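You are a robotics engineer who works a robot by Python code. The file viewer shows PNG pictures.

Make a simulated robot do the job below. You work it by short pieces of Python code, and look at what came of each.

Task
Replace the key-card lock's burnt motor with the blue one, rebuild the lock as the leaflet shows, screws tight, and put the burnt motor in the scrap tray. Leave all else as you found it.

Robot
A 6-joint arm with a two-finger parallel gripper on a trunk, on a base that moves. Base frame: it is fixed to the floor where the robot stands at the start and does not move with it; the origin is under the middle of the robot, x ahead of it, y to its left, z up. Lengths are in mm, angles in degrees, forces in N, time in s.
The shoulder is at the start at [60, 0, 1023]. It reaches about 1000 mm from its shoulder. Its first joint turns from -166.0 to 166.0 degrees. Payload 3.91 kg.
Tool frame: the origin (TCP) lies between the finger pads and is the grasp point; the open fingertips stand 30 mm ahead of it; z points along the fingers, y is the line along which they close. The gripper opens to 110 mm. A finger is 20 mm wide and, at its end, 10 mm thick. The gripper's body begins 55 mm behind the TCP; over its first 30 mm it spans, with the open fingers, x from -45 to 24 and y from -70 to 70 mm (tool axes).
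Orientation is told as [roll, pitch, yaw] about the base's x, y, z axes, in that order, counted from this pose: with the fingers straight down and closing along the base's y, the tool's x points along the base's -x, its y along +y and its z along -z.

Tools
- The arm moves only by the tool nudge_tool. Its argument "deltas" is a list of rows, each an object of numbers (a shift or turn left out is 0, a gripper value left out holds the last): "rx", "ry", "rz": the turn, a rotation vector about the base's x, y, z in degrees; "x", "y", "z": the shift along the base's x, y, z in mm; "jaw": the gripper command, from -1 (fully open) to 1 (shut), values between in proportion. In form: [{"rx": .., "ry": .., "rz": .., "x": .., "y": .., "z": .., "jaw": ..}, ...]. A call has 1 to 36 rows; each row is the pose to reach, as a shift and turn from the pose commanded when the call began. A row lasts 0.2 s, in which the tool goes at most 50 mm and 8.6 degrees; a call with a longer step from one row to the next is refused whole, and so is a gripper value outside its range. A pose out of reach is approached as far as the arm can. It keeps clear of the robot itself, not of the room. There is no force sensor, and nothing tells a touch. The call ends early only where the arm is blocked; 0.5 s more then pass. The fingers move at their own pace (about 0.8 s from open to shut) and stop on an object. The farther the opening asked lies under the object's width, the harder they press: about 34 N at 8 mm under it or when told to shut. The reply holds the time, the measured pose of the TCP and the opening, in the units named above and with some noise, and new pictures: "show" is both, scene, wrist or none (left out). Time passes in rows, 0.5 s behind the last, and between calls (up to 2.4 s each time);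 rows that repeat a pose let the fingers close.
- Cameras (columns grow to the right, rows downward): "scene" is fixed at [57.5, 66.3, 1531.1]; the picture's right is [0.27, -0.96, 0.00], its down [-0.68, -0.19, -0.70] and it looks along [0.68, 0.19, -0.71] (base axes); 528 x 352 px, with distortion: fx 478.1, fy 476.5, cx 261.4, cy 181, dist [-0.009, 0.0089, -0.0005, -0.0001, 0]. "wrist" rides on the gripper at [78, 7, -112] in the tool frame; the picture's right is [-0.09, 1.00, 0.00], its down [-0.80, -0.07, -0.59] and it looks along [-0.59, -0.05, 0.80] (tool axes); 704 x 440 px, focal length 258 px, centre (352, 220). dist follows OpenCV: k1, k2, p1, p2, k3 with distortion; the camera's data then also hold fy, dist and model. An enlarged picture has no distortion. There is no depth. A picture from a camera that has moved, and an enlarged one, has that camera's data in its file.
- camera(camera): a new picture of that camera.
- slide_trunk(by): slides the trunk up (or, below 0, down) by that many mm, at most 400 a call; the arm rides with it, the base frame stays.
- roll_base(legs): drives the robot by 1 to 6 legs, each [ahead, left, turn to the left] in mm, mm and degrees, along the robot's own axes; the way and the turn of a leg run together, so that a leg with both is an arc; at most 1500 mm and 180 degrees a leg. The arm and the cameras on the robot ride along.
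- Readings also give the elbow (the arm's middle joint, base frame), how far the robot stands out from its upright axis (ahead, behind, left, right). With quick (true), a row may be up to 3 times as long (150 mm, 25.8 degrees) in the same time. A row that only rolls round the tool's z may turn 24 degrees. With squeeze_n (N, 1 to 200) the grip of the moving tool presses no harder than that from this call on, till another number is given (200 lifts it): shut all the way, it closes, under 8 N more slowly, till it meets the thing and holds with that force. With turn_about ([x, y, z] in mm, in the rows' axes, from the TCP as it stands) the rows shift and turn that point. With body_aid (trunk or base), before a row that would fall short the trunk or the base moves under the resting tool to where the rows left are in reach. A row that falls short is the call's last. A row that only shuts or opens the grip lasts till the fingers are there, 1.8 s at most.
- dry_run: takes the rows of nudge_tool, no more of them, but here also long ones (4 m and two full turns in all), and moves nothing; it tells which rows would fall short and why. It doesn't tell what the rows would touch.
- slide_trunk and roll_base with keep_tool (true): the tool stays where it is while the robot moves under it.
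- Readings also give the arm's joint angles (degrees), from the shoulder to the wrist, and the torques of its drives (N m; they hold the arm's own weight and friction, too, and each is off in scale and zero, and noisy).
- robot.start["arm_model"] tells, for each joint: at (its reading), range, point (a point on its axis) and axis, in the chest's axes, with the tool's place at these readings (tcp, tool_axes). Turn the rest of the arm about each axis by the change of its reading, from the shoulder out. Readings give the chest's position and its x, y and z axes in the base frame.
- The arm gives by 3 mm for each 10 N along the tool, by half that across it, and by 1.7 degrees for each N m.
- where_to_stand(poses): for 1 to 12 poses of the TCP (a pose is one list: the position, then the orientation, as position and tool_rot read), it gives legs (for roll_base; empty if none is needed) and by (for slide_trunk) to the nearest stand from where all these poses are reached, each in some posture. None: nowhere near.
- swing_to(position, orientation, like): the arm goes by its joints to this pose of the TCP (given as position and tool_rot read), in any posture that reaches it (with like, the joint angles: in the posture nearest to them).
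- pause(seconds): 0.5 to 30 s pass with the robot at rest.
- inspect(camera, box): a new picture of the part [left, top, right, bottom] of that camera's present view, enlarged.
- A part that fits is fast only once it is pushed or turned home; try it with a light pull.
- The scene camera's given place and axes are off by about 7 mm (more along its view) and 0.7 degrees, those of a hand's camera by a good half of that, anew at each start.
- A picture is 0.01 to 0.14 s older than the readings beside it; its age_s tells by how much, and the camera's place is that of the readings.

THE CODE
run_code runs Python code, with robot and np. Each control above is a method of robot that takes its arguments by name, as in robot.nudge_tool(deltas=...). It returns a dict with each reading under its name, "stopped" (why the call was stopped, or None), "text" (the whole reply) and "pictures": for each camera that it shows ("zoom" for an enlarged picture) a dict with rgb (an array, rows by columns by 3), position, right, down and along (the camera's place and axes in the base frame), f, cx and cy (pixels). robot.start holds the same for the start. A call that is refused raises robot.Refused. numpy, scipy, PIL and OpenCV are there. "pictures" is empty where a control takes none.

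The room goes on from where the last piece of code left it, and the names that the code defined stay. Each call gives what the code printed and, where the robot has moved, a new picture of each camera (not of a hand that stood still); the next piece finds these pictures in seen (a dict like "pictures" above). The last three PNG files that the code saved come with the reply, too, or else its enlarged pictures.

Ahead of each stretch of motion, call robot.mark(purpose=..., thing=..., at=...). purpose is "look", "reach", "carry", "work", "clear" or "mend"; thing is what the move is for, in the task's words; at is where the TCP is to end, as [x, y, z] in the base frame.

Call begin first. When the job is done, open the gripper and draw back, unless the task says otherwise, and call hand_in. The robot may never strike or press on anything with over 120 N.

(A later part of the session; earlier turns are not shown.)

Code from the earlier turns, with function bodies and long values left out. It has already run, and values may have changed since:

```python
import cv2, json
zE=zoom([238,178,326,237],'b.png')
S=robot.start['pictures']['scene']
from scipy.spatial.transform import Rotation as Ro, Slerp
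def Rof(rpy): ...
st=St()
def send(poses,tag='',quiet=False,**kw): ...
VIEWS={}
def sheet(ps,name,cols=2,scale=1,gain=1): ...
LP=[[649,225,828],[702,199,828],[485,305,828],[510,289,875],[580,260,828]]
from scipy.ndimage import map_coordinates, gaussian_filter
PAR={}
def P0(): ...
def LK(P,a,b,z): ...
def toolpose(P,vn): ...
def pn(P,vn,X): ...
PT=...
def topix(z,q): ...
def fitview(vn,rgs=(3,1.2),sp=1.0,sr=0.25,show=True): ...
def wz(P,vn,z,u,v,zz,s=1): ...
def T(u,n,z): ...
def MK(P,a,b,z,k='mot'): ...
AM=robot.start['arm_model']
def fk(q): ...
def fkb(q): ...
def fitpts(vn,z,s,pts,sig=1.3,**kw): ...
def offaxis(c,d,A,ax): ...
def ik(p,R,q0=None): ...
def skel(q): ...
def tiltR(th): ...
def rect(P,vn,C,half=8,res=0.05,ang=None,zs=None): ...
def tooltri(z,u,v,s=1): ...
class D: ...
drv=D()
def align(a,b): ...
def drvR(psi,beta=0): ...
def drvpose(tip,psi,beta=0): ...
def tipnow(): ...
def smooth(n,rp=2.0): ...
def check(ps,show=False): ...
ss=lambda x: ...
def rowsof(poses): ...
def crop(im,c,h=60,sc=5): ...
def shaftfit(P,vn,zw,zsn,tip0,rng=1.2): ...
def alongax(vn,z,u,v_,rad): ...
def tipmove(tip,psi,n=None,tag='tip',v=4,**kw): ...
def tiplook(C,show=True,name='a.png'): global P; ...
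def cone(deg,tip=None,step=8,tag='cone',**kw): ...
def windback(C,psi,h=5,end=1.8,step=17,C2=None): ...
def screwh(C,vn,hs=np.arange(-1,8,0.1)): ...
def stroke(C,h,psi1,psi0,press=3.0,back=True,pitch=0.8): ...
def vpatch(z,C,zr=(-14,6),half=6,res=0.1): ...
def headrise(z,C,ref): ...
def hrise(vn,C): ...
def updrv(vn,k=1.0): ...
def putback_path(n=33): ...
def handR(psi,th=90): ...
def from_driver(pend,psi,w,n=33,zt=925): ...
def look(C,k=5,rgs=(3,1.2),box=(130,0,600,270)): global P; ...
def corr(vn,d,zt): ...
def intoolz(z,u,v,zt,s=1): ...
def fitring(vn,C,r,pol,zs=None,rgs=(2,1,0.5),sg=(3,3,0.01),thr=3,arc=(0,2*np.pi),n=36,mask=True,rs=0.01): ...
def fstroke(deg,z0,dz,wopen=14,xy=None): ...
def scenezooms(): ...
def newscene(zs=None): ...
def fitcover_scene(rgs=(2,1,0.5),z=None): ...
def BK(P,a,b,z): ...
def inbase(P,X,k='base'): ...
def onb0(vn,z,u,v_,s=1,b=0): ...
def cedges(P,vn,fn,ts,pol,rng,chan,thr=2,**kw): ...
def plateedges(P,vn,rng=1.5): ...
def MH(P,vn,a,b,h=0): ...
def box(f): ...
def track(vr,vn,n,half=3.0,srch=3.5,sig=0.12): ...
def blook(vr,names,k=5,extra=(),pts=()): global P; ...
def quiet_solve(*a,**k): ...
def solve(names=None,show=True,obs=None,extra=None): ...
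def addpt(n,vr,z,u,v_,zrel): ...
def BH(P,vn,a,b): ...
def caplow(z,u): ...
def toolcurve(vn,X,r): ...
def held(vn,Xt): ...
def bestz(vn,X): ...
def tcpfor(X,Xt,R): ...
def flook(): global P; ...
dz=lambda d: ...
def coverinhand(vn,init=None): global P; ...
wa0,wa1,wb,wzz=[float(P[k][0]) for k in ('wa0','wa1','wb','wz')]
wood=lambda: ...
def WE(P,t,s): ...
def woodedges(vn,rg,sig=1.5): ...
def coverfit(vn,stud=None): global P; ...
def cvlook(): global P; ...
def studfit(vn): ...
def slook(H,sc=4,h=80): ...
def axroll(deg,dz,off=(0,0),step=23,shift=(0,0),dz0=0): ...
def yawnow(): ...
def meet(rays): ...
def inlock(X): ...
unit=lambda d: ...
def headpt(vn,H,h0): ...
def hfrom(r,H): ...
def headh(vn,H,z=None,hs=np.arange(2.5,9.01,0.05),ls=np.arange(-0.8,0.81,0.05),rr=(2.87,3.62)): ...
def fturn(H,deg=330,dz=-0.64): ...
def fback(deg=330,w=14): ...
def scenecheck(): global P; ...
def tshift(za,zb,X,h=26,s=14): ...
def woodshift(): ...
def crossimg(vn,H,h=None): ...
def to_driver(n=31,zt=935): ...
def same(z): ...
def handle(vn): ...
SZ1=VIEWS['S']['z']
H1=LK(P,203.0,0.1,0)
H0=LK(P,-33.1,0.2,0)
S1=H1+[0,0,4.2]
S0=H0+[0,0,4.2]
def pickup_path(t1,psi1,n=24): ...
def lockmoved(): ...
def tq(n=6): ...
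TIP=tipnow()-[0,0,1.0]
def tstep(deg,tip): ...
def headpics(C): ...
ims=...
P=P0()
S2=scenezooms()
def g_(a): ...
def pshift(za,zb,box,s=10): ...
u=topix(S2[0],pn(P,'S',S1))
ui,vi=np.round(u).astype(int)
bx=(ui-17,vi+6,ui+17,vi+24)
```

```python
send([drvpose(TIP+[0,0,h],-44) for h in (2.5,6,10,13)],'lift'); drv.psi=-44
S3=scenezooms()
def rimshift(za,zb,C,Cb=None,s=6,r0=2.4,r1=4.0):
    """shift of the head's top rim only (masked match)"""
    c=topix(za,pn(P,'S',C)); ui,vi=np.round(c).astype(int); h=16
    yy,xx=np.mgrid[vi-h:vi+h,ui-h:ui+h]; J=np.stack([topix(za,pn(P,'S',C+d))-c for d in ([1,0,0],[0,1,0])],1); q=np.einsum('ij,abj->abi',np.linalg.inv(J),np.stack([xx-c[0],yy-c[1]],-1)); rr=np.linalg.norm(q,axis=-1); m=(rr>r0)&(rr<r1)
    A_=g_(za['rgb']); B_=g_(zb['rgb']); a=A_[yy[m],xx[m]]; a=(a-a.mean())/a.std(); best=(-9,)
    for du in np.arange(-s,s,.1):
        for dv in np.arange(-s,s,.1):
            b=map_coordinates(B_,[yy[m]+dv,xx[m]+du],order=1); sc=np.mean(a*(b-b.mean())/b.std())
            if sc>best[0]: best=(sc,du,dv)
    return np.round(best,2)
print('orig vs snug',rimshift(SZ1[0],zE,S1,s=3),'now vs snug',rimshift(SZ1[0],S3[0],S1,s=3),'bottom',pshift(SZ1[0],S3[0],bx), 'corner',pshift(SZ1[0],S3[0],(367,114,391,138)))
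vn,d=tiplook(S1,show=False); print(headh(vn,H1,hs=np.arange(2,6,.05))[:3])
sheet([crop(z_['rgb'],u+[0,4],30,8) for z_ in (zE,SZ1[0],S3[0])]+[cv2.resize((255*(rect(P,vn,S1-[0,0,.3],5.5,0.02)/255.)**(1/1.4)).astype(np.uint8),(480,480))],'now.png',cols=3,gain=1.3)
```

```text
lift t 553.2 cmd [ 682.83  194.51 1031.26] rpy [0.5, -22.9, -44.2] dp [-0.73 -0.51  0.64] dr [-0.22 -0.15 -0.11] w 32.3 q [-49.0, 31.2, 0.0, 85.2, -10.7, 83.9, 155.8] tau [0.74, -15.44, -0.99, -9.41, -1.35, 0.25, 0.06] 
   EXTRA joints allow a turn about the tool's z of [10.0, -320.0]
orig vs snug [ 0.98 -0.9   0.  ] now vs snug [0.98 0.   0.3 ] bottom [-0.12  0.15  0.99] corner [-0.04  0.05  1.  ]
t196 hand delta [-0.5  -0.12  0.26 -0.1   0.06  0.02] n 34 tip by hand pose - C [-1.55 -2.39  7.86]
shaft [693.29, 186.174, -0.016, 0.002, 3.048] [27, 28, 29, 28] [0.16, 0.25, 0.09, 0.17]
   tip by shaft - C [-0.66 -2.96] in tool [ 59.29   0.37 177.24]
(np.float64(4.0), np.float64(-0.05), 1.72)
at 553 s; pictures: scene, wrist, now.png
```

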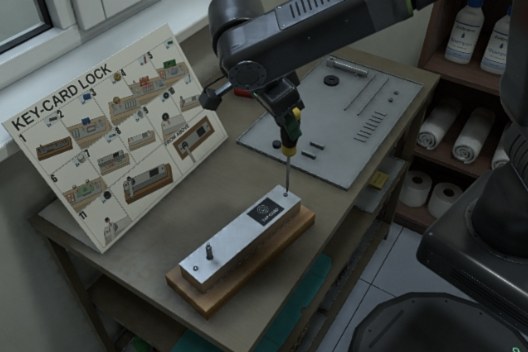

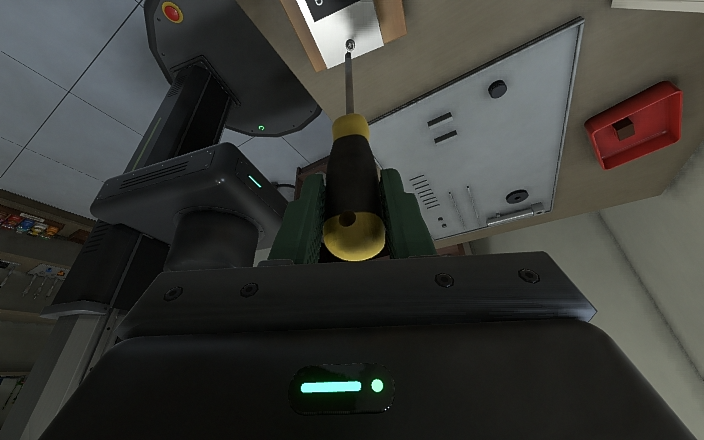

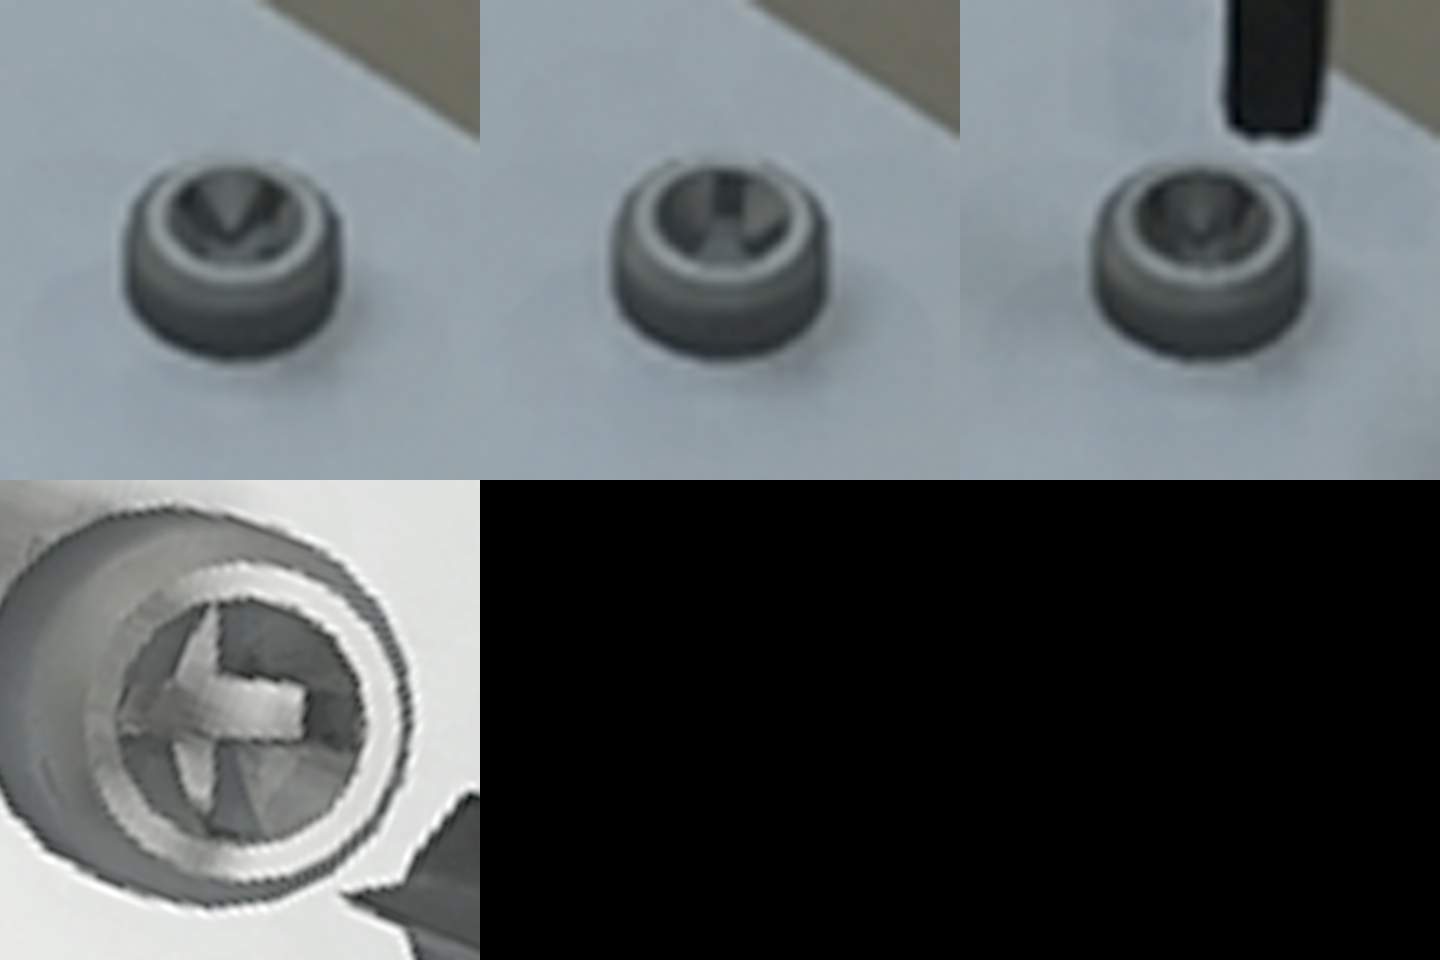

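```python
S1o=np.array([693.87,189.38,837.01])
ref=VIEWS['t101']['sz'][0]
u0=topix(ref,pn(P,'S',S1o)); ui,vi=np.round(u0).astype(int); print(u0)
ims=[]
for k in ['t101','t102','t103','t104','t105','t106','t107','t108','t109','t110','t111','t112','t113']:
    z_=VIEWS[k]['sz'][0]; r=VIEWS[k]['r']
    dr=Ro.from_matrix(Rof(r['tool_rot'])@VIEWS[k]['R'].T).as_rotvec(degrees=True)
    out=[]
    for X in (PT['covFR'](P),PT['covFL'](P)):
        a_,b_=np.round(topix(ref,pn(P,'S',X))).astype(int)
        try: out.append(pshift(ref,z_,(a_-10,b_-10,a_+10,b_+10),s=6)[:2])
        except: out.append(None)
    print(k,r['time_s'],r['tool_rot'][2],'t7',r['joint torques'][6],'drz',round(dr[2],2),'bottom',pshift(ref,z_,(ui-17,vi+6,ui+17,vi+24)),out)
    ims.append(crop(z_['rgb'],u0+[0,2],24,4))
sheet(ims,'now.png',cols=7,gain=1.3)
```

```text
[265.89 201.91]
t101 84.9 -38.2 t7 0.1 drz -0.03 bottom [-0.01  0.02  1.  ] [array([-0.02,  0.01]), array([0.01, 0.02])]
t102 86.0 -38.2 t7 0.09 drz -0.11 bottom [0.01 0.16 0.99] [array([-0.03, -0.02]), array([0.03, 0.01])]
t103 88.5 1.8 t7 0.1 drz -0.07 bottom [-0.02  0.11  0.99] [array([0.03, 0.02]), array([0.02, 0.01])]
t104 94.9 -128.2 t7 0.06 drz -0.11 bottom [0.73 0.16 0.95] [array([-0.41, -0.4 ]), array([0.03, 0.03])]
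t105 100.2 -43.1 t7 0.06 drz 0.03 bottom [-0.03 -0.65  0.99] [array([-0.02, -0.02]), array([0.01, 0.01])]
t106 108.8 -128.1 t7 0.17 drz -0.01 bottom [ 0.66 -0.54  0.92] [array([-0.45, -0.44]), array([0.04, 0.03])]
t107 114.1 -43.2 t7 0.08 drz -0.19 bottom [ 0.06 -1.27  0.97] [array([-0.02, -0.01]), array([0.02, 0.02])]
t108 122.8 -128.5 t7 0.05 drz -0.37 bottom [ 1.01 -1.14  0.88] [array([-0.42, -0.44]), array([0.04, 0.02])]
t109 128.0 -41.2 t7 0.05 drz -0.19 bottom [-0.04 -1.65  0.94] [array([-0.04, -0.02]), array([-0.01,  0.01])]
t110 136.7 -128.2 t7 0.07 drz -0.15 bottom [ 0.97 -1.85  0.85] [array([-0.44, -0.45]), array([0.03, 0.02])]
t111 142.0 -41.3 t7 0.11 drz -0.25 bottom [ 0.11 -1.7   0.92] [array([-0.06, -0.06]), array([ 0.01, -0.01])]
t112 150.5 -128.3 t7 0.06 drz -0.21 bottom [4.15 8.01 0.82] [None, None]
t113 151.6 -128.4 t7 0.07 drz -0.19 bottom [4.68 9.44 0.81] [None, None]
at 553 s; pictures: now.png
```

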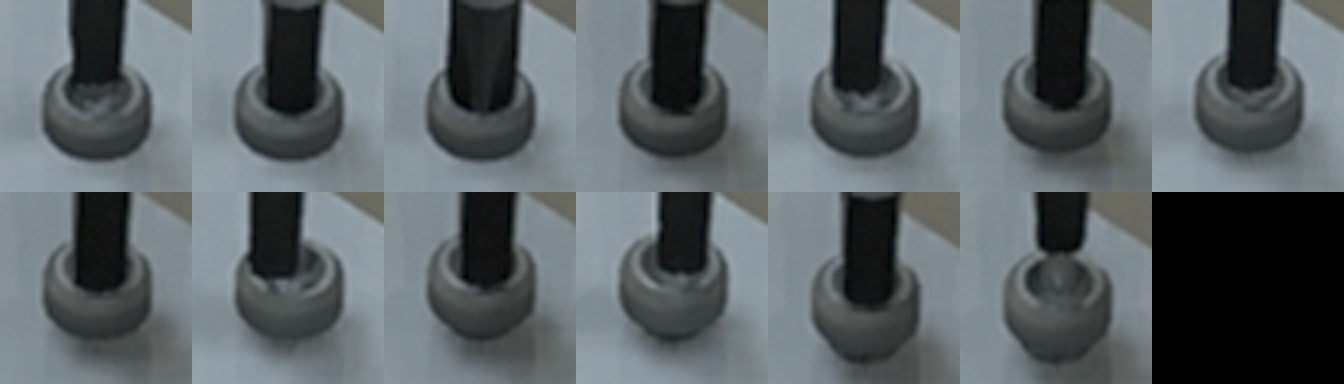

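```python
def rim2(za,zb,C,r0=2.7,r1=4.3,su=2,sv=(-7,2)):
    c=topix(za,pn(P,'S',C)); ui,vi=np.round(c).astype(int); h=18
    yy,xx=np.mgrid[vi-h:vi+h,ui-h:ui+h]; J=np.stack([topix(za,pn(P,'S',C+d))-c for d in ([1,0,0],[0,1,0])],1); q=np.einsum('ij,abj->abi',np.linalg.inv(J),np.stack([xx-c[0],yy-c[1]],-1)); rr=np.linalg.norm(q,axis=-1)
    m=(rr>r0)&(rr<r1)&((yy>c[1]+3)|(np.abs(xx-c[0])>10))
    A_=g_(za['rgb']); B_=g_(zb['rgb']); a=A_[yy[m],xx[m]]; a=(a-a.mean())/a.std(); best=(-9,)
    for du in np.arange(-su,su,.1):
        for dv in np.arange(sv[0],sv[1],.05):
            b=map_coordinates(B_,[yy[m]+dv,xx[m]+du],order=1); sc=np.mean(a*(b-b.mean())/b.std())
            if sc>best[0]: best=(sc,du,dv)
    return np.round(best,2)
for k in ['t102','t103','t104','t105','t106','t107','t108','t109','t110','t111']:
    r_=rim2(ref,VIEWS[k]['sz'][0],S1o); print(k,r_,'rise mm',round(-r_[2]/2.08,2))
print('now vs snug',rim2(SZ1[0],S3[0],S1),'pressed',rim2(SZ1[0],S2[0],S1))
for k in ('t174','t175','t196'): print(k,rim2(VIEWS['t174']['sz'][0],VIEWS[k]['sz'][0],S1))
for k in ('t116','t117','t118'): print(k,headh(k,H1)[:3])
for k in ('t122','t123','t124','t125','t126','t127'): print(k,headh(k,H0)[:3])
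```

```text
t102 [0.91 0.   0.85] rise mm -0.41
t103 [0.92 0.   0.75] rise mm -0.36
t104 [0.82 0.1  0.35] rise mm -0.17
t105 [ 0.94 -0.1  -0.65] rise mm 0.31
t106 [ 0.84 -0.1  -0.4 ] rise mm 0.19
t107 [ 0.96  0.   -2.15] rise mm 1.03
t108 [ 0.85  0.   -2.55] rise mm 1.23
t109 [ 0.83 -0.1  -3.5 ] rise mm 1.68
t110 [ 0.81  0.2  -4.55] rise mm 2.19
t111 [ 0.95  0.4  -5.15] rise mm 2.48
now vs snug [0.98 0.   0.4 ] pressed [0.74 0.   1.75]
t174 [ 1.  0. -0.]
t175 [0.69 0.   1.25]
t196 [0.95 0.   0.35]
t116 (np.float64(6.25), np.float64(-0.1), 1.71)
t117 (np.float64(6.5), np.float64(0.0), 1.87)
t118 (np.float64(6.45), np.float64(0.0), 1.72)
t122 (np.float64(6.85), np.float64(-0.8), 1.23)
t123 (np.float64(5.05), np.float64(-0.8), 1.28)
t124 (np.float64(6.55), np.float64(-0.8), 1.37)
t125 (np.float64(8.3), np.float64(-0.6), 1.52)
t126 (np.float64(9.0), np.float64(-0.3), 1.45)
t127 (np.float64(3.55), np.float64(-0.75), 1.43)
at 553 s; pictures: none, as the robot has not moved
```

```python
H0o=np.array([483.76,296.81,833.06]); 
LKnow=[x.copy() for x in PAR['lock']]
ims=[]
for k in ('t122','t123','t124','t125','t126','t127'):
    P=fitview(k,(3,1.2),show=False)
    h=headh(k,LK(P,-33.05,0,0)); r=VIEWS[k]['r']; print(k,r['time_s'],r['tool_rot'][2],r['width'],h[:3],np.round(P['v_'+k],2))
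    ims.append(cv2.resize((255*(rect(P,k,h[3],4.6,0.02)/255.)**(1/1.6)).astype(np.uint8),(230,230)))
for k in ('t116','t117','t118'):
    P=fitview(k,(3,1.2),show=False); h=headh(k,LK(P,202.92,0,0)); print(k,h[:3],np.round(P['v_'+k],2))
for k in ('t102','t103','t104','t114','t115','t175'):
    z_=VIEWS[k]['z'][0]; C=S1o if k<'t114' else (H0o+[0,0,4] if k<'t120' else S1)
    ims.append(cv2.resize(crop((255*(z_['rgb']/255.)**(1/1.6)).astype(np.uint8),topix(z_,pn(P,k,C)),38,4),(230,230)))
for k in ('t114','t115'):
    r=VIEWS[k]['r']; print(k,r['joint torques'],Ro.from_matrix(Rof(r['tool_rot'])@VIEWS[k]['R'].T).as_rotvec(degrees=True))
sheet(ims,'now.png',cols=6)
```

```text
t122 204.9 -47.1 17.8 (np.float64(4.35), np.float64(-0.05), 1.75) [-0.15  1.75  1.01 -0.01 -0.03 -0.37]
t123 206.2 -47.1 13.7 (np.float64(4.4), np.float64(-0.05), 1.86) [ 0.76  1.87  0.86 -0.05 -0.03 -0.33]
t124 206.9 -47.1 7.6 (np.float64(4.35), np.float64(0.0), 1.74) [ 0.08  1.48  0.9   0.04 -0.02 -0.31]
t125 210.7 -73.0 7.3 (np.float64(4.95), np.float64(-0.05), 2.03) [-0.05  1.45  1.03 -0.03 -0.02 -0.18]
t126 228.2 -73.1 7.9 (np.float64(6.6), np.float64(0.0), 2.09) [ 0.21  1.45  0.69 -0.05 -0.05 -0.4 ]
t127 237.0 -73.0 7.7 (np.float64(9.0), np.float64(-0.3), 1.38) [ 0.03  0.44 -0.1  -0.01  0.02  0.15]
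t116 (np.float64(6.7), np.float64(-0.05), 1.73) [ 0.56  0.61  0.31 -0.26  0.34 -0.28]
t117 (np.float64(6.95), np.float64(0.05), 1.89) [ 0.01  0.07 -0.66 -0.34  0.07 -0.23]
t118 (np.float64(6.85), np.float64(0.0), 1.73) [ 0.35  0.46 -0.15 -0.07  0.09 -0.1 ]
t114 [0.32, -18.13, -0.88, -10.66, -1.6, -0.22, 0.1] [-0.04 -0.15 -0.15]
t115 [0.67, -17.69, -1.02, -8.47, -1.18, -1.14, 0.1] [-0.36  0.08 -0.17]
at 553 s; pictures: now.png
```

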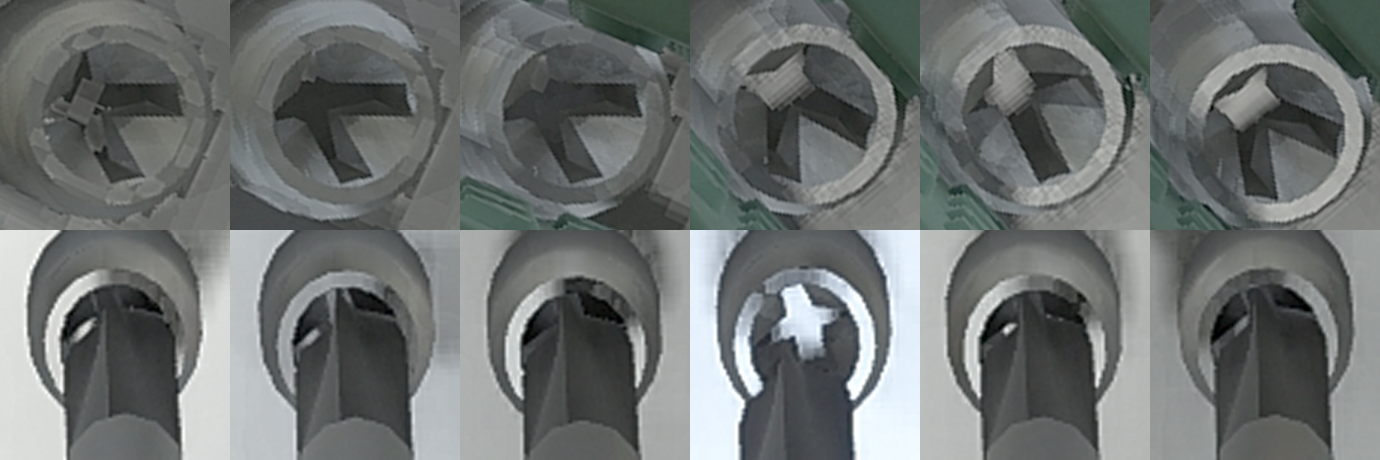

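```python
ks=[k for k,v in VIEWS.items() if 'r' in v and 536.5<v['r']['time_s']<552.5]
print([(k,VIEWS[k]['r']['tool_rot'][2]) for k in ks])
ims=[]
for k in ks:
    z_=VIEWS[k]['z'][0]; c=topix(z_,pn(P,k,VIEWS[k]['p']+VIEWS[k]['R']@(drv.tip-2.6*drv.ax)))
    ims.append(crop((255*(z_['rgb']/255.)**(1/2.0)).astype(np.uint8),c+[0,-2],34,4.1))
sheet(ims,'now.png',cols=5)
```

```text
[('t176', 161.8), ('t177', 149.8), ('t178', 138.0), ('t179', 125.8), ('t180', 114.4), ('t181', 102.6), ('t182', 90.4), ('t183', 78.3), ('t184', 66.5), ('t185', 54.5), ('t186', 42.4), ('t187', 30.3), ('t188', 18.3), ('t189', 6.4), ('t190', -5.3), ('t191', -13.3), ('t192', -21.7), ('t193', -29.2), ('t194', -37.4), ('t195', -45.2)]
at 553 s; pictures: now.png
```

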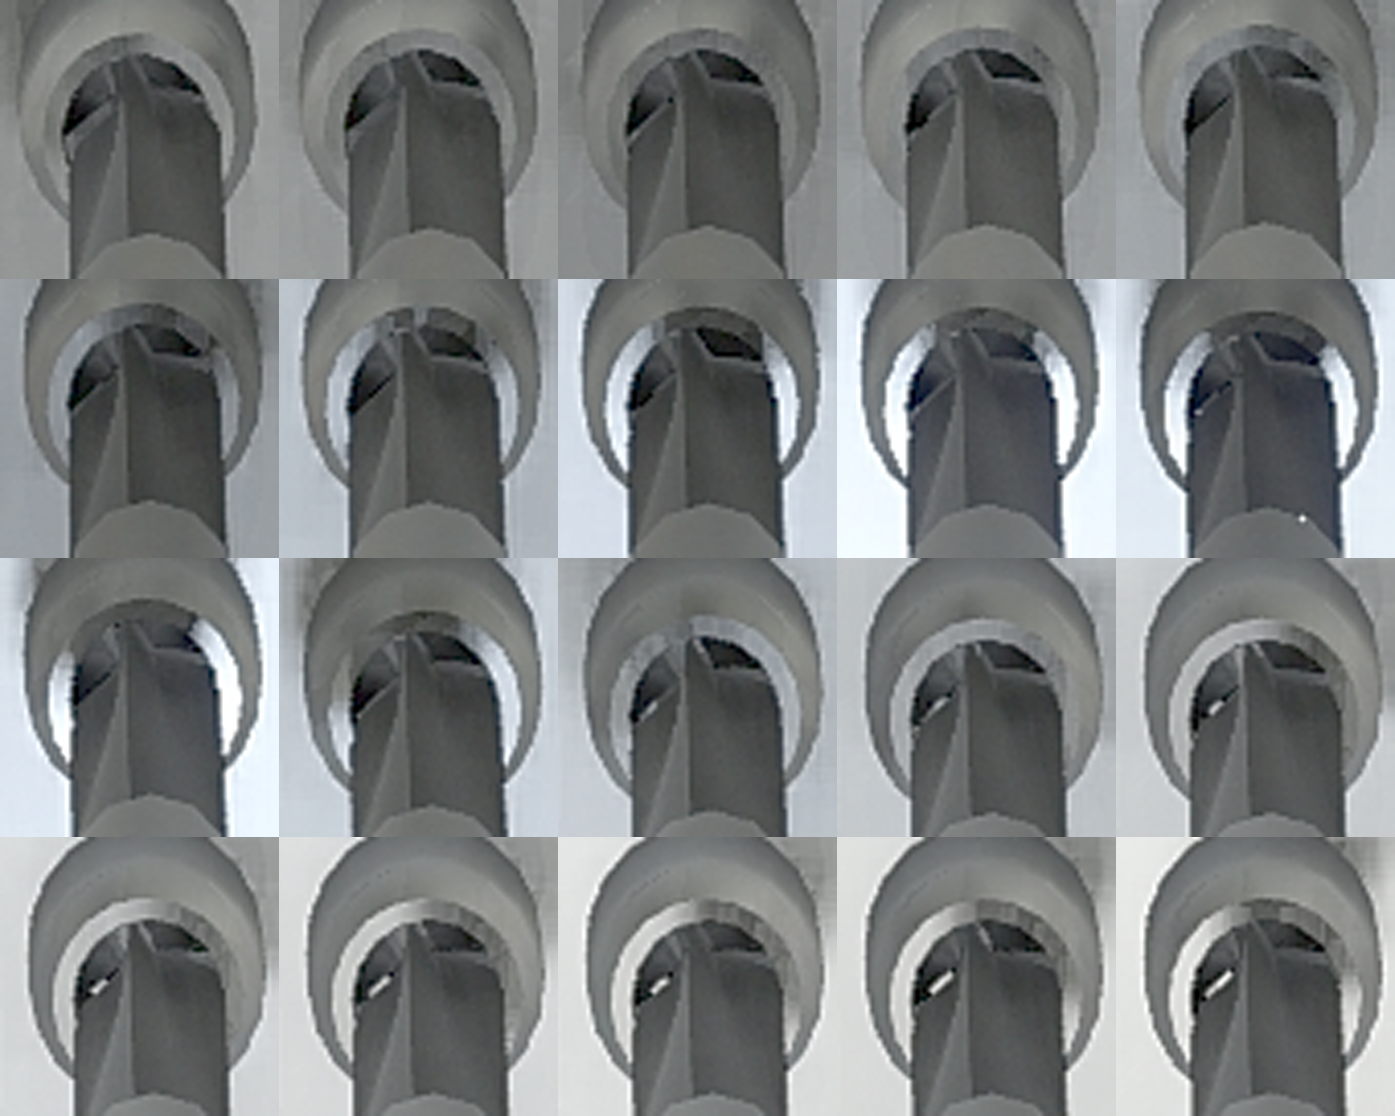

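```python
q=None
for psi in (-50,-45,-40,-35,-30,0,60,120,200,250,270,280,292):
    p_,R_,_=drvpose(S0,psi); q,e=ik(p_,R_,q); print(psi,np.round(q,1),round(e,2))
print([ (j['range']) for j in AM['joints']] if isinstance(AM,dict) and 'joints' in AM else AM)
# the tip's place in the hand, from the unloaded looks at opposite wrist angles
print('psi174',[60.25,0.17,176.84],'psi-44',[59.29,0.37,177.24])
```

```text
-50 [-62.2  53.6   0.   45.8  -3.7 102.9 171.6] 0.0
-45 [-62.8  53.2   0.   46.8  -5.4 101.9 167.3] 0.0
-40 [-63.5  52.8   0.   47.8  -7.  100.8 163. ] 0.0
-35 [-64.1  52.3   0.   49.1  -8.6  99.5 158.8] 0.0
-30 [-64.7  51.8   0.   50.4 -10.1  98.  154.7] 0.0
0 [-67.7  47.2   0.   60.4 -18.2  86.3 130.7] 0.0
60 [-68.2  36.3   0.   80.9 -25.2  55.9  80.9] 0.0
120 [-60.1  31.6   0.   83.9   1.1  41.8  -1. ] 0.0
200 [-50.9  42.1   0.   62.   23.3  77.3 -95. ] 0.0
250 [ -54.3   50.9    0.    47.5   15.3   98.4 -136.2] 0.0
270 [ -56.7   53.1    0.    44.3    9.7  103.1 -153.2] 0.0
280 [ -58.1   53.7    0.    43.7    6.5  104.3 -162. ] 0.0
292 [ -59.7   54.     0.    43.8    2.4  104.6 -172.6] 0.0
{'at': [15.4, 22.12, 0.0, 85.62, -0.01, 72.26, -15.4], 'range': [[-164.0, 164.0], [-84.0, 118.0], [0.0, 0.0], [2.0, 152.0], [-164.0, 164.0], [-115.0, 115.0], [-172.0, 172.0]], 'point': [[59.4, 0.4, -179.8], [59.2, 0.4, 0.2], [106.0, -12.4, 119.7], [170.3, -30.1, 417.4], [261.5, -55.2, 334.8], [469.0, -179.9, 260.4], [469.1, -180.0, 190.4]], 'axis': [[0.0008, -0.0004, -1.0], [0.2656, 0.9641, -0.0002], [0.0, 0.0, 0.0], [0.2656, 0.9641, -0.0002], [0.9185, -0.2531, -0.3039], [0.2656, 0.9641, -0.0003], [0.0007, -0.0005, -1.0]], 'slides': [False, False, False, False, False, False, False], 'tcp': [469.2, -180.0, 55.4], 'tool_axes': [[-1.0, 0.0, -0.0007], [0.0, 1.0, -0.0005], [0.0007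, -0.0005, -1.0]]}
psi174 [60.25, 0.17, 176.84] psi-44 [59.29, 0.37, 177.24]
at 553 s; pictures: none, as the robot has not moved
```

```python
print(np.round(np.array(LP),0) if not isinstance(LP,dict) else LP)
for psi in (-49,-20,20,60,120,200):
    p_,R_,_=drvpose(S0,psi); print(psi,'cam',np.round(p_+R_@[95,7,-112]),'wrist',np.round(p_+R_@[0,0,-205]),'body',np.round(p_+R_@[-45,70,-60]),np.round(p_+R_@[-45,-70,-60]))
drv.tip=np.array([59.7,0.25,177.1])
def hop(t1,psi1,n=24,zt=897):
    t0=tipnow(); psi0=drv.psi; ps=[]; tt=t1+[0,0,0]
    for s in smooth(n+1,2.5)[1:]:
        tip=t0+(tt-t0)*ss((s-0.05)/0.72); tip[2]=t0[2]+(zt-t0[2])*ss(s/0.35)+(tt[2]-zt)*ss((s-0.70)/0.30)
        ps.append(drvpose(tip,psi0+(psi1-psi0)*min(1,s/0.97)))
    return ps
ps=hop(S0+[0,0,6],202); check(ps); print(np.round([inlock(p[0]+p[1]@drv.tip) for p in ps]).astype(int).tolist())
```

```text
[[649 225 828]
 [702 199 828]
 [485 305 828]
 [510 289 875]
 [580 260 828]]
-49 cam [ 394.  409. 1091.] wrist [ 422.  365. 1213.] body [ 539.  338. 1097.] [ 434.  246. 1096.]
-20 cam [ 351.  351. 1091.] wrist [ 397.  326. 1213.] body [ 513.  360. 1097.] [ 466.  228. 1096.]
20 cam [ 348.  253. 1091.] wrist [ 400.  264. 1213.] body [ 467.  364. 1097.] [ 515.  232. 1096.]
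60 cam [ 409.  176. 1091.] wrist [ 442.  217. 1213.] body [ 429.  337. 1097.] [ 550.  267. 1096.]
120 cam [ 553.  172. 1091.] wrist [ 533.  221. 1213.] body [ 423.  270. 1097.] [ 544.  340. 1096.]
200 cam [ 621.  343. 1091.] wrist [ 569.  333. 1213.] body [ 502.  233. 1097.] [ 454.  364. 1096.]
rows 24 max step [19.3 11.3] qmin [-61.96  20.58   0.    60.85 -24.93  48.24 -96.42] qmax [-50.15  42.17   0.    93.82  23.37  81.27 148.93] max dq [ 1.79  2.75  0.    3.33  6.38  4.69 15.78]
[[204, -2, 13], [203, -2, 18], [197, -2, 26], [187, -2, 36], [173, -2, 46], [157, -2, 55], [138, -1, 61], [117, -1, 64], [96, -1, 64], [74, -1, 64], [52, -1, 64], [32, 0, 64], [13, 0, 64], [-4, 0, 64], [-17, 0, 64], [-27, 0, 64], [-32, 0, 61], [-33, 0, 53], [-33, 0, 42], [-33, 0, 30], [-33, 0, 19], [-33, 0, 12], [-33, 0, 10], [-33, 0, 10]]
at 553 s; pictures: none, as the robot has not moved
```

```python
A1=wz(P,'S',S,106,252,761.6); A2=wz(P,'S',S,229,137,761.6); nn=unit(np.cross(A2-A1,[0,0,1.])); print(np.round(A1),np.round(A2),'clearance of the camera from the foot line',np.round(nn@(np.array([394,409,0])-A1*[1,1,0])))
assert nn@(np.array([394,409,0])-A1*[1,1,0])>35
robot.mark(purpose='carry',thing='screwdriver to the near screw',at=list(map(float,ps[-1][0])))
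send(ps[:-1],'near',quick=True); drv.psi=202
vn,d=tiplook(S0)
```

```text
[518. 504. 762.] [912. 380. 762.] clearance of the camera from the foot line 128.0
near t 558.2 cmd [ 495.98  304.97 1029.82] rpy [0.3, -22.5, -158.2] dp [1.92 0.83 0.08] dr [ 0.27 -0.04 -0.19] w 32.3 q [-51.0, 42.0, 0.0, 61.0, 23.0, 78.8, -96.3] tau [-0.02, -20.17, -1.0, -11.12, -0.66, -0.29, 0.14] 
   EXTRA joints allow a turn about the tool's z of [260.0, -70.0]
t197 hand delta [-0.26 -0.32  0.12 -0.05  0.05  0.06] n 10 tip by hand pose - C [-0.4  -0.49  6.28]
shaft [493.989, 301.091, 0.141, 0.061, 2.492] [30, 29, 13, 2] [0.37, 0.45, 0.94, 1.36]
   tip by shaft - C [9.4  2.83] in tool [ 69.23   0.88 173.12]
at 558 s; pictures: scene, wrist, a.png
```

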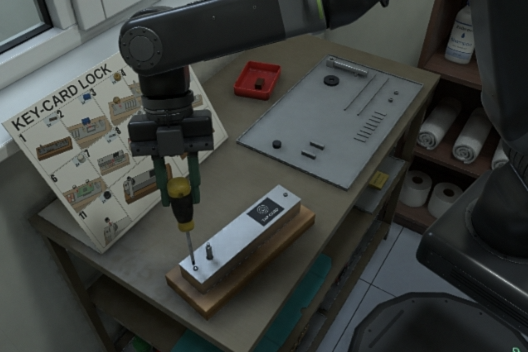

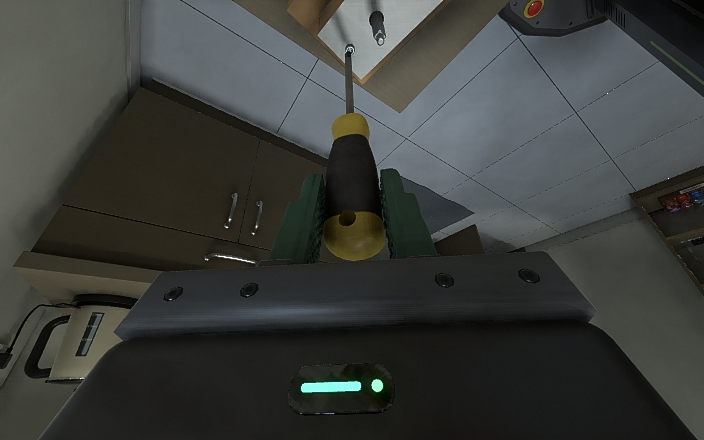

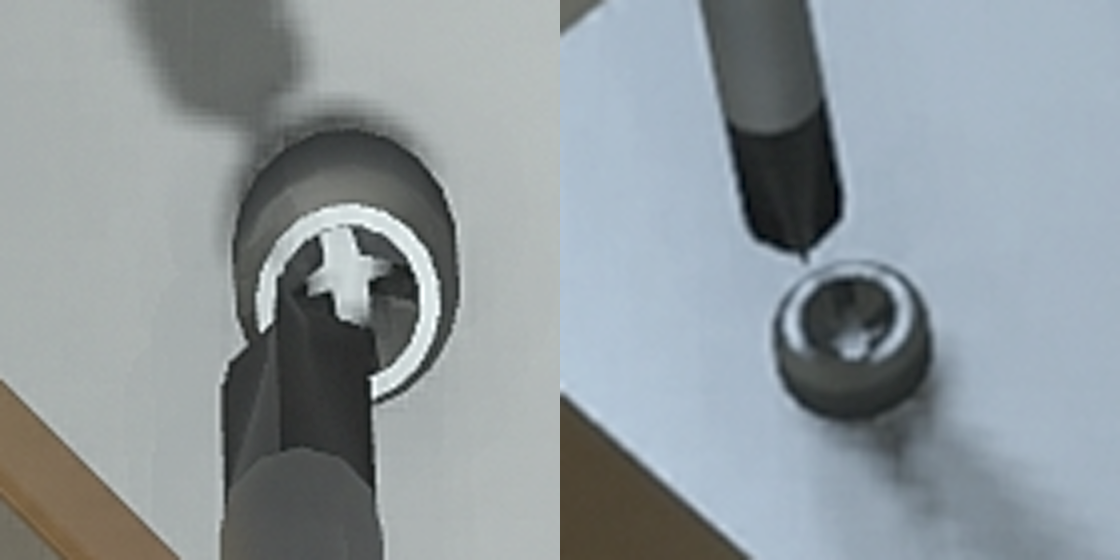

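```python
def reltip(vn,C,dw,ds):
    zw,zs=VIEWS[vn]['z'][0],VIEWS[vn]['sz'][0]
    J=lambda z_,k:np.stack([topix(z_,pn(P,k,C+d))-topix(z_,pn(P,k,C)) for d in np.eye(3)],1)
    A_=np.vstack([J(zw,vn),J(zs,'S')]); b_=np.r_[np.array(dw)/4,np.array(ds)/5]; x,res,_,_=np.linalg.lstsq(A_,b_,rcond=None); return np.round(x,2),np.round(A_@x-b_,2)
print('far check',reltip('t174',S1,(266-283,250-235),(272-281,272-316)))
print('near',reltip(vn,S0,(293-348,275-305),(246-289,265-316)))
# refit the hand with a wider search, then the shaft
P=fitview(vn,(6,3,1.2),sp=2.5,sr=0.4); p_,R_=toolpose(P,vn); tp=p_+R_@drv.tip; print(P['v_'+vn],tp-S0)
v=VIEWS[vn]; P,E=shaftfit(P,vn,v['z'][:2],v['sz'],tp); print(P['shaft'][:2]-S0[:2])
```

```text
far check (array([0.97, 0.65, 2.97]), array([-0.4 ,  0.11,  0.86,  0.17]))
near (array([1.35, 2.78, 2.14]), array([-0.24,  0.03,  0.43, -0.04]))
t197 delta [ 0.58  1.47 -0.44  0.31 -0.1   0.01] n 29 med 0.07
[ 0.58  1.47 -0.44  0.31 -0.1   0.01] [0.9  2.47 5.64]
shaft [484.397, 300.201, -0.005, 0.007, 3.061] [26, 27, 29, 29] [0.25, 0.45, 0.33, 0.41]
[-0.19  1.94]
at 558 s; pictures: none, as the robot has not moved
```

```python
S0a=S0+[0.1,-0.4,0]; OFF=np.array([0.1,2.4,0.0])+S0a-tipnow(); OFF[2]=-0.3; print(OFF)
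robot.mark(purpose='work',thing='near screw, tighten with the screwdriver',at=list(map(float,drvpose(S0a-[0,0,5.4],0)[0])))
ent=S0a-OFF
send([drvpose(ent+[0,0,h],202) for h in (5.2,3.5,1,-2.2,-5.2)],'seat')
SZ1=scenezooms()
def lockmoved():
    S2=scenezooms(); out=[]
    for i,X in ((3,LK(P,wa0,-wb,wzz)),(0,LK(P,215.9,-29.5,0))):
        try: out.append(tshift(SZ1[i],S2[i],X,h=20,s=22))
        except Exception as e: out.append(np.array([99,99]))
    return out
ims=headpics(S0); P=P0(); sheet(ims,'now.png',cols=2,gain=1.4,scale=1.5)
```

```text
[ 0.2  2.  -0.3]
seat t 559.7 cmd [ 495.88  302.57 1018.78] rpy [0.1, -22.7, -158.2] dp [ 2.12 -0.27  4.32] dr [ 0.37  0.21 -0.26] w 32.3 q [-51.0, 42.0, 0.0, 62.4, 23.3, 77.2, -96.8] tau [0.08, -17.65, -0.69, -8.51, -0.97, -0.15, 0.14] 
   EXTRA joints allow a turn about the tool's z of [270.0, -70.0]
at 560 s; pictures: scene, wrist, now.png
```

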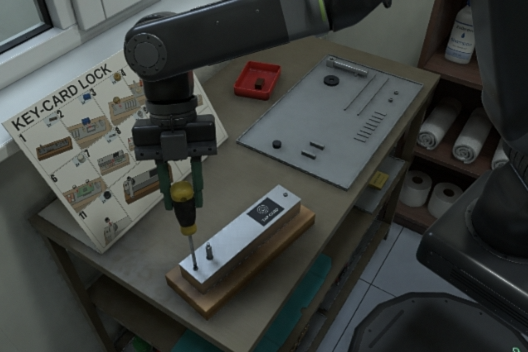

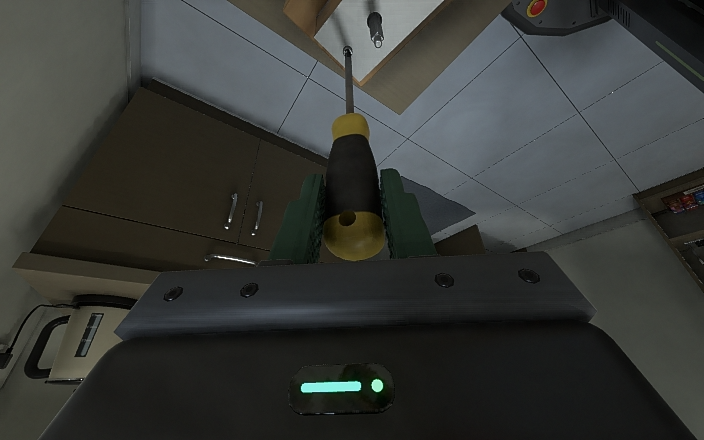

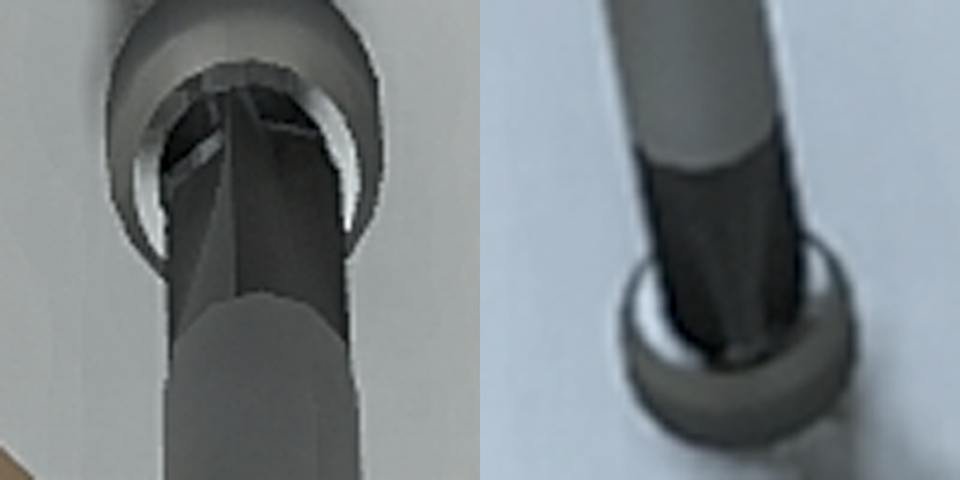

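```python
TIP=S0a+[0,-0.5,-5.3]
ims=[]
for stp in (48,48,24,24,24,16,16):
    t7,m=tstep(-stp,TIP); ims+=headpics(S0)
    if abs(t7-0.06)>0.42 or m>0.8: break
P=P0(); sheet(ims[0::2]+ims[1::2],'now.png',cols=len(ims)//2,gain=1.4,scale=min(1,4.4/(len(ims)//2)))
```

```text
psi 154 tau [0.16, -13.27, -0.91, -7.36, -0.51, -0.09, 0.17] dr [ 0.28  0.04 -0.09] dz 4.9 w 32.3 lock [array([-0.11,  0.11]), array([-0.01, -0.  ])]
psi 106 tau [0.52, -14.16, -0.91, -8.34, -0.72, -0.2, 0.2] dr [ 0.39 -0.04  0.25] dz 4.4 w 32.3 lock [array([-0.12,  0.24]), array([-0.01, -0.02])]
psi 82 tau [0.69, -14.1, -0.96, -8.9, -0.53, -0.11, 0.27] dr [ 0.44 -0.21  0.65] dz 4.4 w 32.3 lock [array([ 0.02, -0.02]), array([-0.01,  0.01])]
psi 58 tau [-0.26, -14.0, -0.77, -7.79, -0.08, -0.35, 0.15] dr [ 0.53 -0.39  0.69] dz 5.0 w 32.3 lock [array([ 0.  , -0.01]), array([-0.01,  0.  ])]
psi 34 tau [0.41, -14.67, -0.73, -6.97, 0.07, -0.82, 0.36] dr [ 0.14 -0.46  0.85] dz 4.5 w 32.3 lock [array([ 0., -0.]), array([-0.01, -0.02])]
psi 18 tau [0.93, -15.58, -1.01, -7.09, 0.07, -0.82, 0.4] dr [ 0.12 -0.23  0.83] dz 3.6 w 32.3 lock [array([ 0., -0.]), array([-0.  , -0.01])]
psi 2 tau [0.67, -16.88, -0.95, -7.16, -0.37, -0.63, 0.41] dr [-0.04 -0.26  0.99] dz 4.9 w 32.3 lock [array([ 0.08, -0.05]), array([-0.01, -0.04])]
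at 568 s; pictures: scene, wrist, now.png
```

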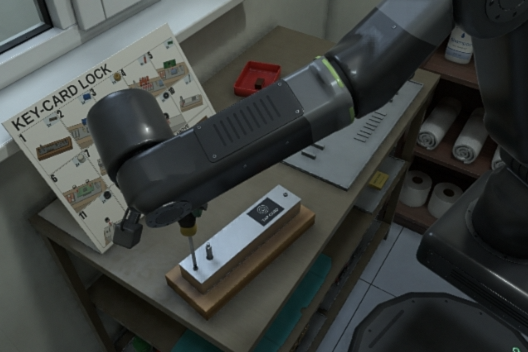

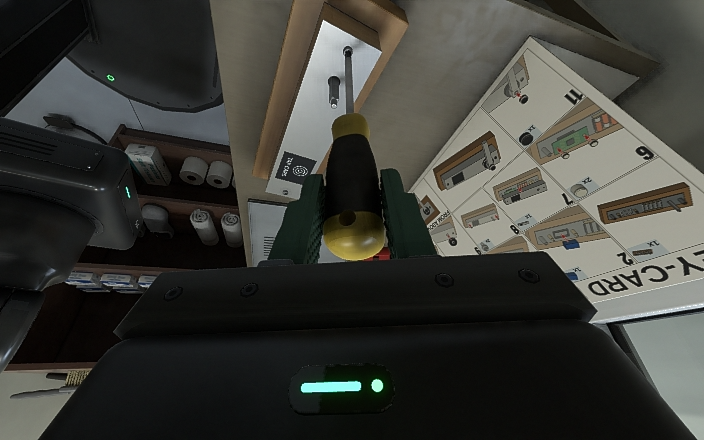

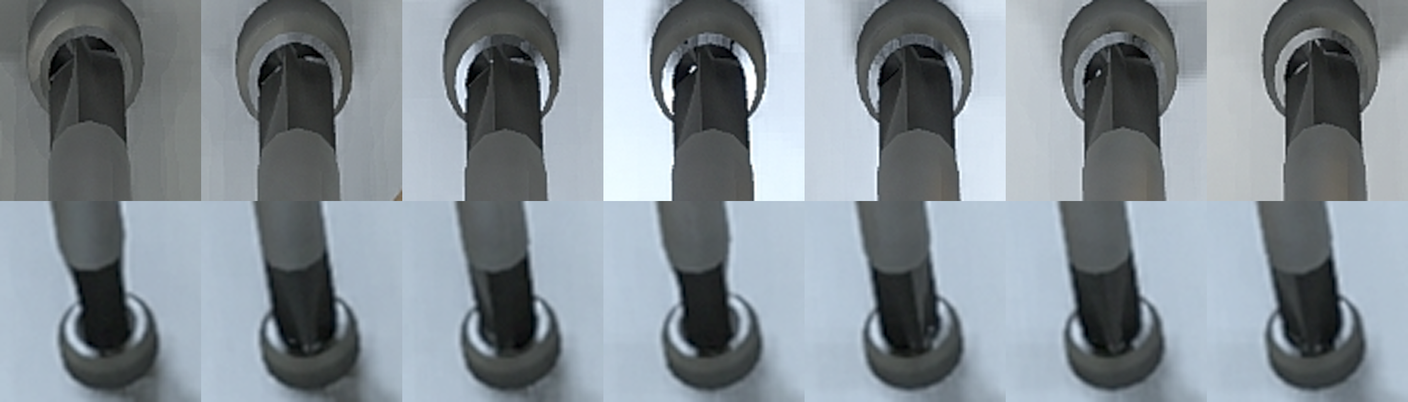

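```python
ims=[]
for stp in (16,16,8,8):
    t7,m=tstep(-stp,TIP); ims+=headpics(S0)
    if abs(t7-0.06)>0.6 or m>0.8: break
P=P0(); sheet(ims[0::2]+ims[1::2],'now.png',cols=len(ims)//2,gain=1.4,scale=min(1,4.4/(len(ims)//2)))
```

```text
psi -14 tau [1.28, -17.93, -0.93, -9.08, -0.9, -0.61, 0.26] dr [0.05 0.03 0.83] dz 4.9 w 32.3 lock [array([ 0.01, -0.02]), array([-0.01, -0.03])]
psi -30 tau [1.63, -18.09, -1.06, -8.06, -0.36, -0.73, 0.49] dr [ 0.08 -0.12  1.07] dz 3.7 w 32.3 lock [array([ 0.05, -0.02]), array([-0.01, -0.04])]
psi -38 tau [1.44, -17.79, -1.07, -7.95, -0.4, -0.73, 0.86] dr [-0.14 -0.09  2.09] dz 4.6 w 32.9 lock [array([0.05, 0.05]), array([-0.01, -0.05])]
at 570 s; pictures: scene, wrist, now.png
```

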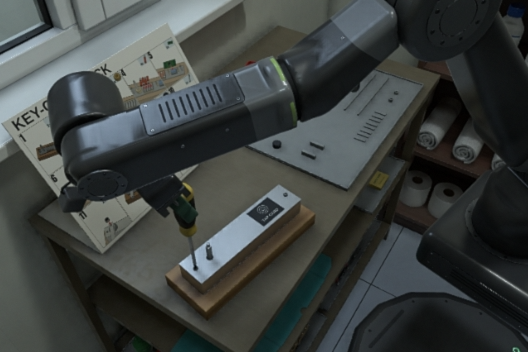

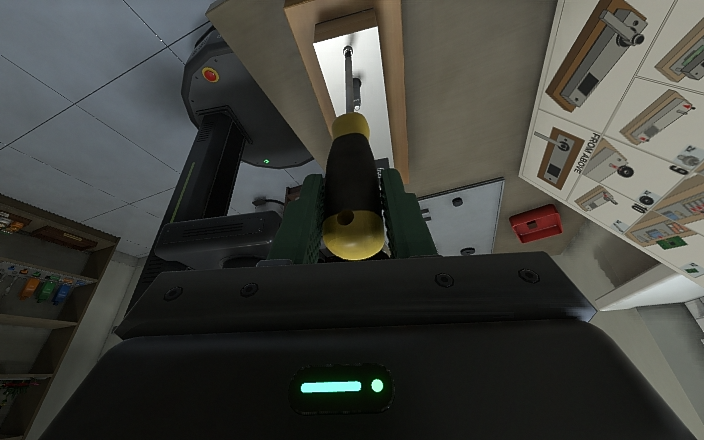

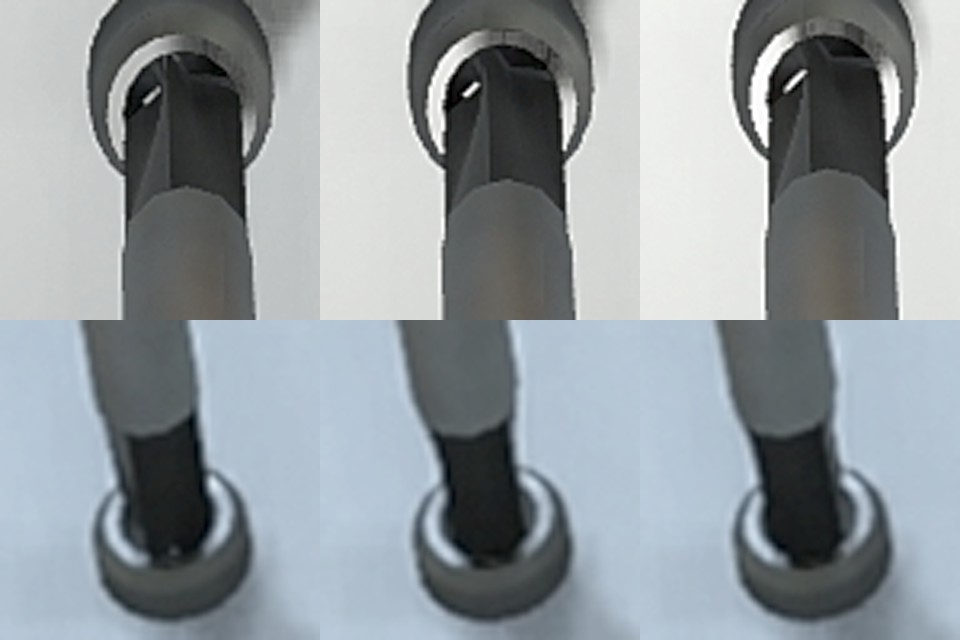

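```python
robot.mark(purpose='carry',thing='screwdriver back to the far screw',at=list(map(float,drvpose(S1+[0,0,6],141)[0])))
pre=[drvpose(TIP+[0,0,h],ps_) for h,ps_ in ((1.5,-33),(5,-31),(12,-31),(24,-29))]
sp,sR,spsi=st.p.copy(),st.R.copy(),drv.psi
st.p,st.R=pre[-1][0],pre[-1][1]; drv.psi=-29
t0=tipnow(); tt=S1+[0,0,6]; ps=[]
for s in smooth(19,2.5)[1:]:
    tip=t0+(tt-t0)*ss((s-0.14)/0.72); tip[2]=t0[2]+(897-t0[2])*np.sin(np.clip(s/0.22,0,1)*np.pi/2)+(tt[2]-897)*ss((s-0.5)/0.5)
    ps.append(drvpose(tip,-29+170*min(1,s/0.97)))
st.p,st.R,drv.psi=sp,sR,spsi
ps=pre+ps; check(ps); print(np.round([inlock(p[0]+p[1]@drv.tip) for p in ps]).astype(int).tolist())
assert all(not(abs(q_[0])<14 and q_[2]<52) for q_ in [inlock(p[0]+p[1]@drv.tip) for p in ps])
send(ps,'far',quick=True); drv.psi=141
vn,d=tiplook(S1)
```

```text
rows 22 max step [32.1 10.6] qmin [-68.16  11.45   0.    49.26 -24.36  40.63 -62.15] qmax [-31.86  52.24   0.   105.39  22.79  99.95 157.3 ] max dq [ 5.    4.71  0.    7.45  9.18  7.06 21.36]
[[-33, -1, 0], [-33, -1, 4], [-33, -1, 11], [-33, -1, 23], [-33, -1, 37], [-33, -1, 51], [-32, -1, 61], [-23, -1, 64], [-7, 0, 64], [15, 0, 64], [42, 0, 64], [70, 0, 64], [100, 0, 63], [129, 0, 59], [155, 0, 52], [177, 0, 43], [193, 0, 33], [202, 0, 24], [203, 0, 16], [203, 0, 12], [203, 0, 10], [203, 0, 10]]
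far t 575.0 cmd [ 705.34  182.42 1029.68] rpy [0.8, -22.6, 140.5] dp [-1.44 -1.32  0.92] dr [-0.2   0.11 -0.3 ] w 32.8 q [-32.2, 16.8, 0.0, 99.9, 22.7, 50.8, -61.4] tau [0.16, -10.49, -0.92, -10.0, -0.78, -0.7, 0.11] 
   EXTRA joints allow a turn about the tool's z of [230.0, -110.0]
t209 hand delta [-0.72 -0.34 -0.32 -0.02  0.16 -0.13] n 84 tip by hand pose - C [-1.23 -0.4   5.71]
shaft [693.326, 187.89, 0.012, 0.009, 3.087] [27, 27, 28, 29] [0.27, 0.22, 0.38, 0.35]
   tip by shaft - C [-0.63 -1.24] in tool [ 60.63   0.52 176.71]
at 575 s; pictures: scene, wrist, a.png
```

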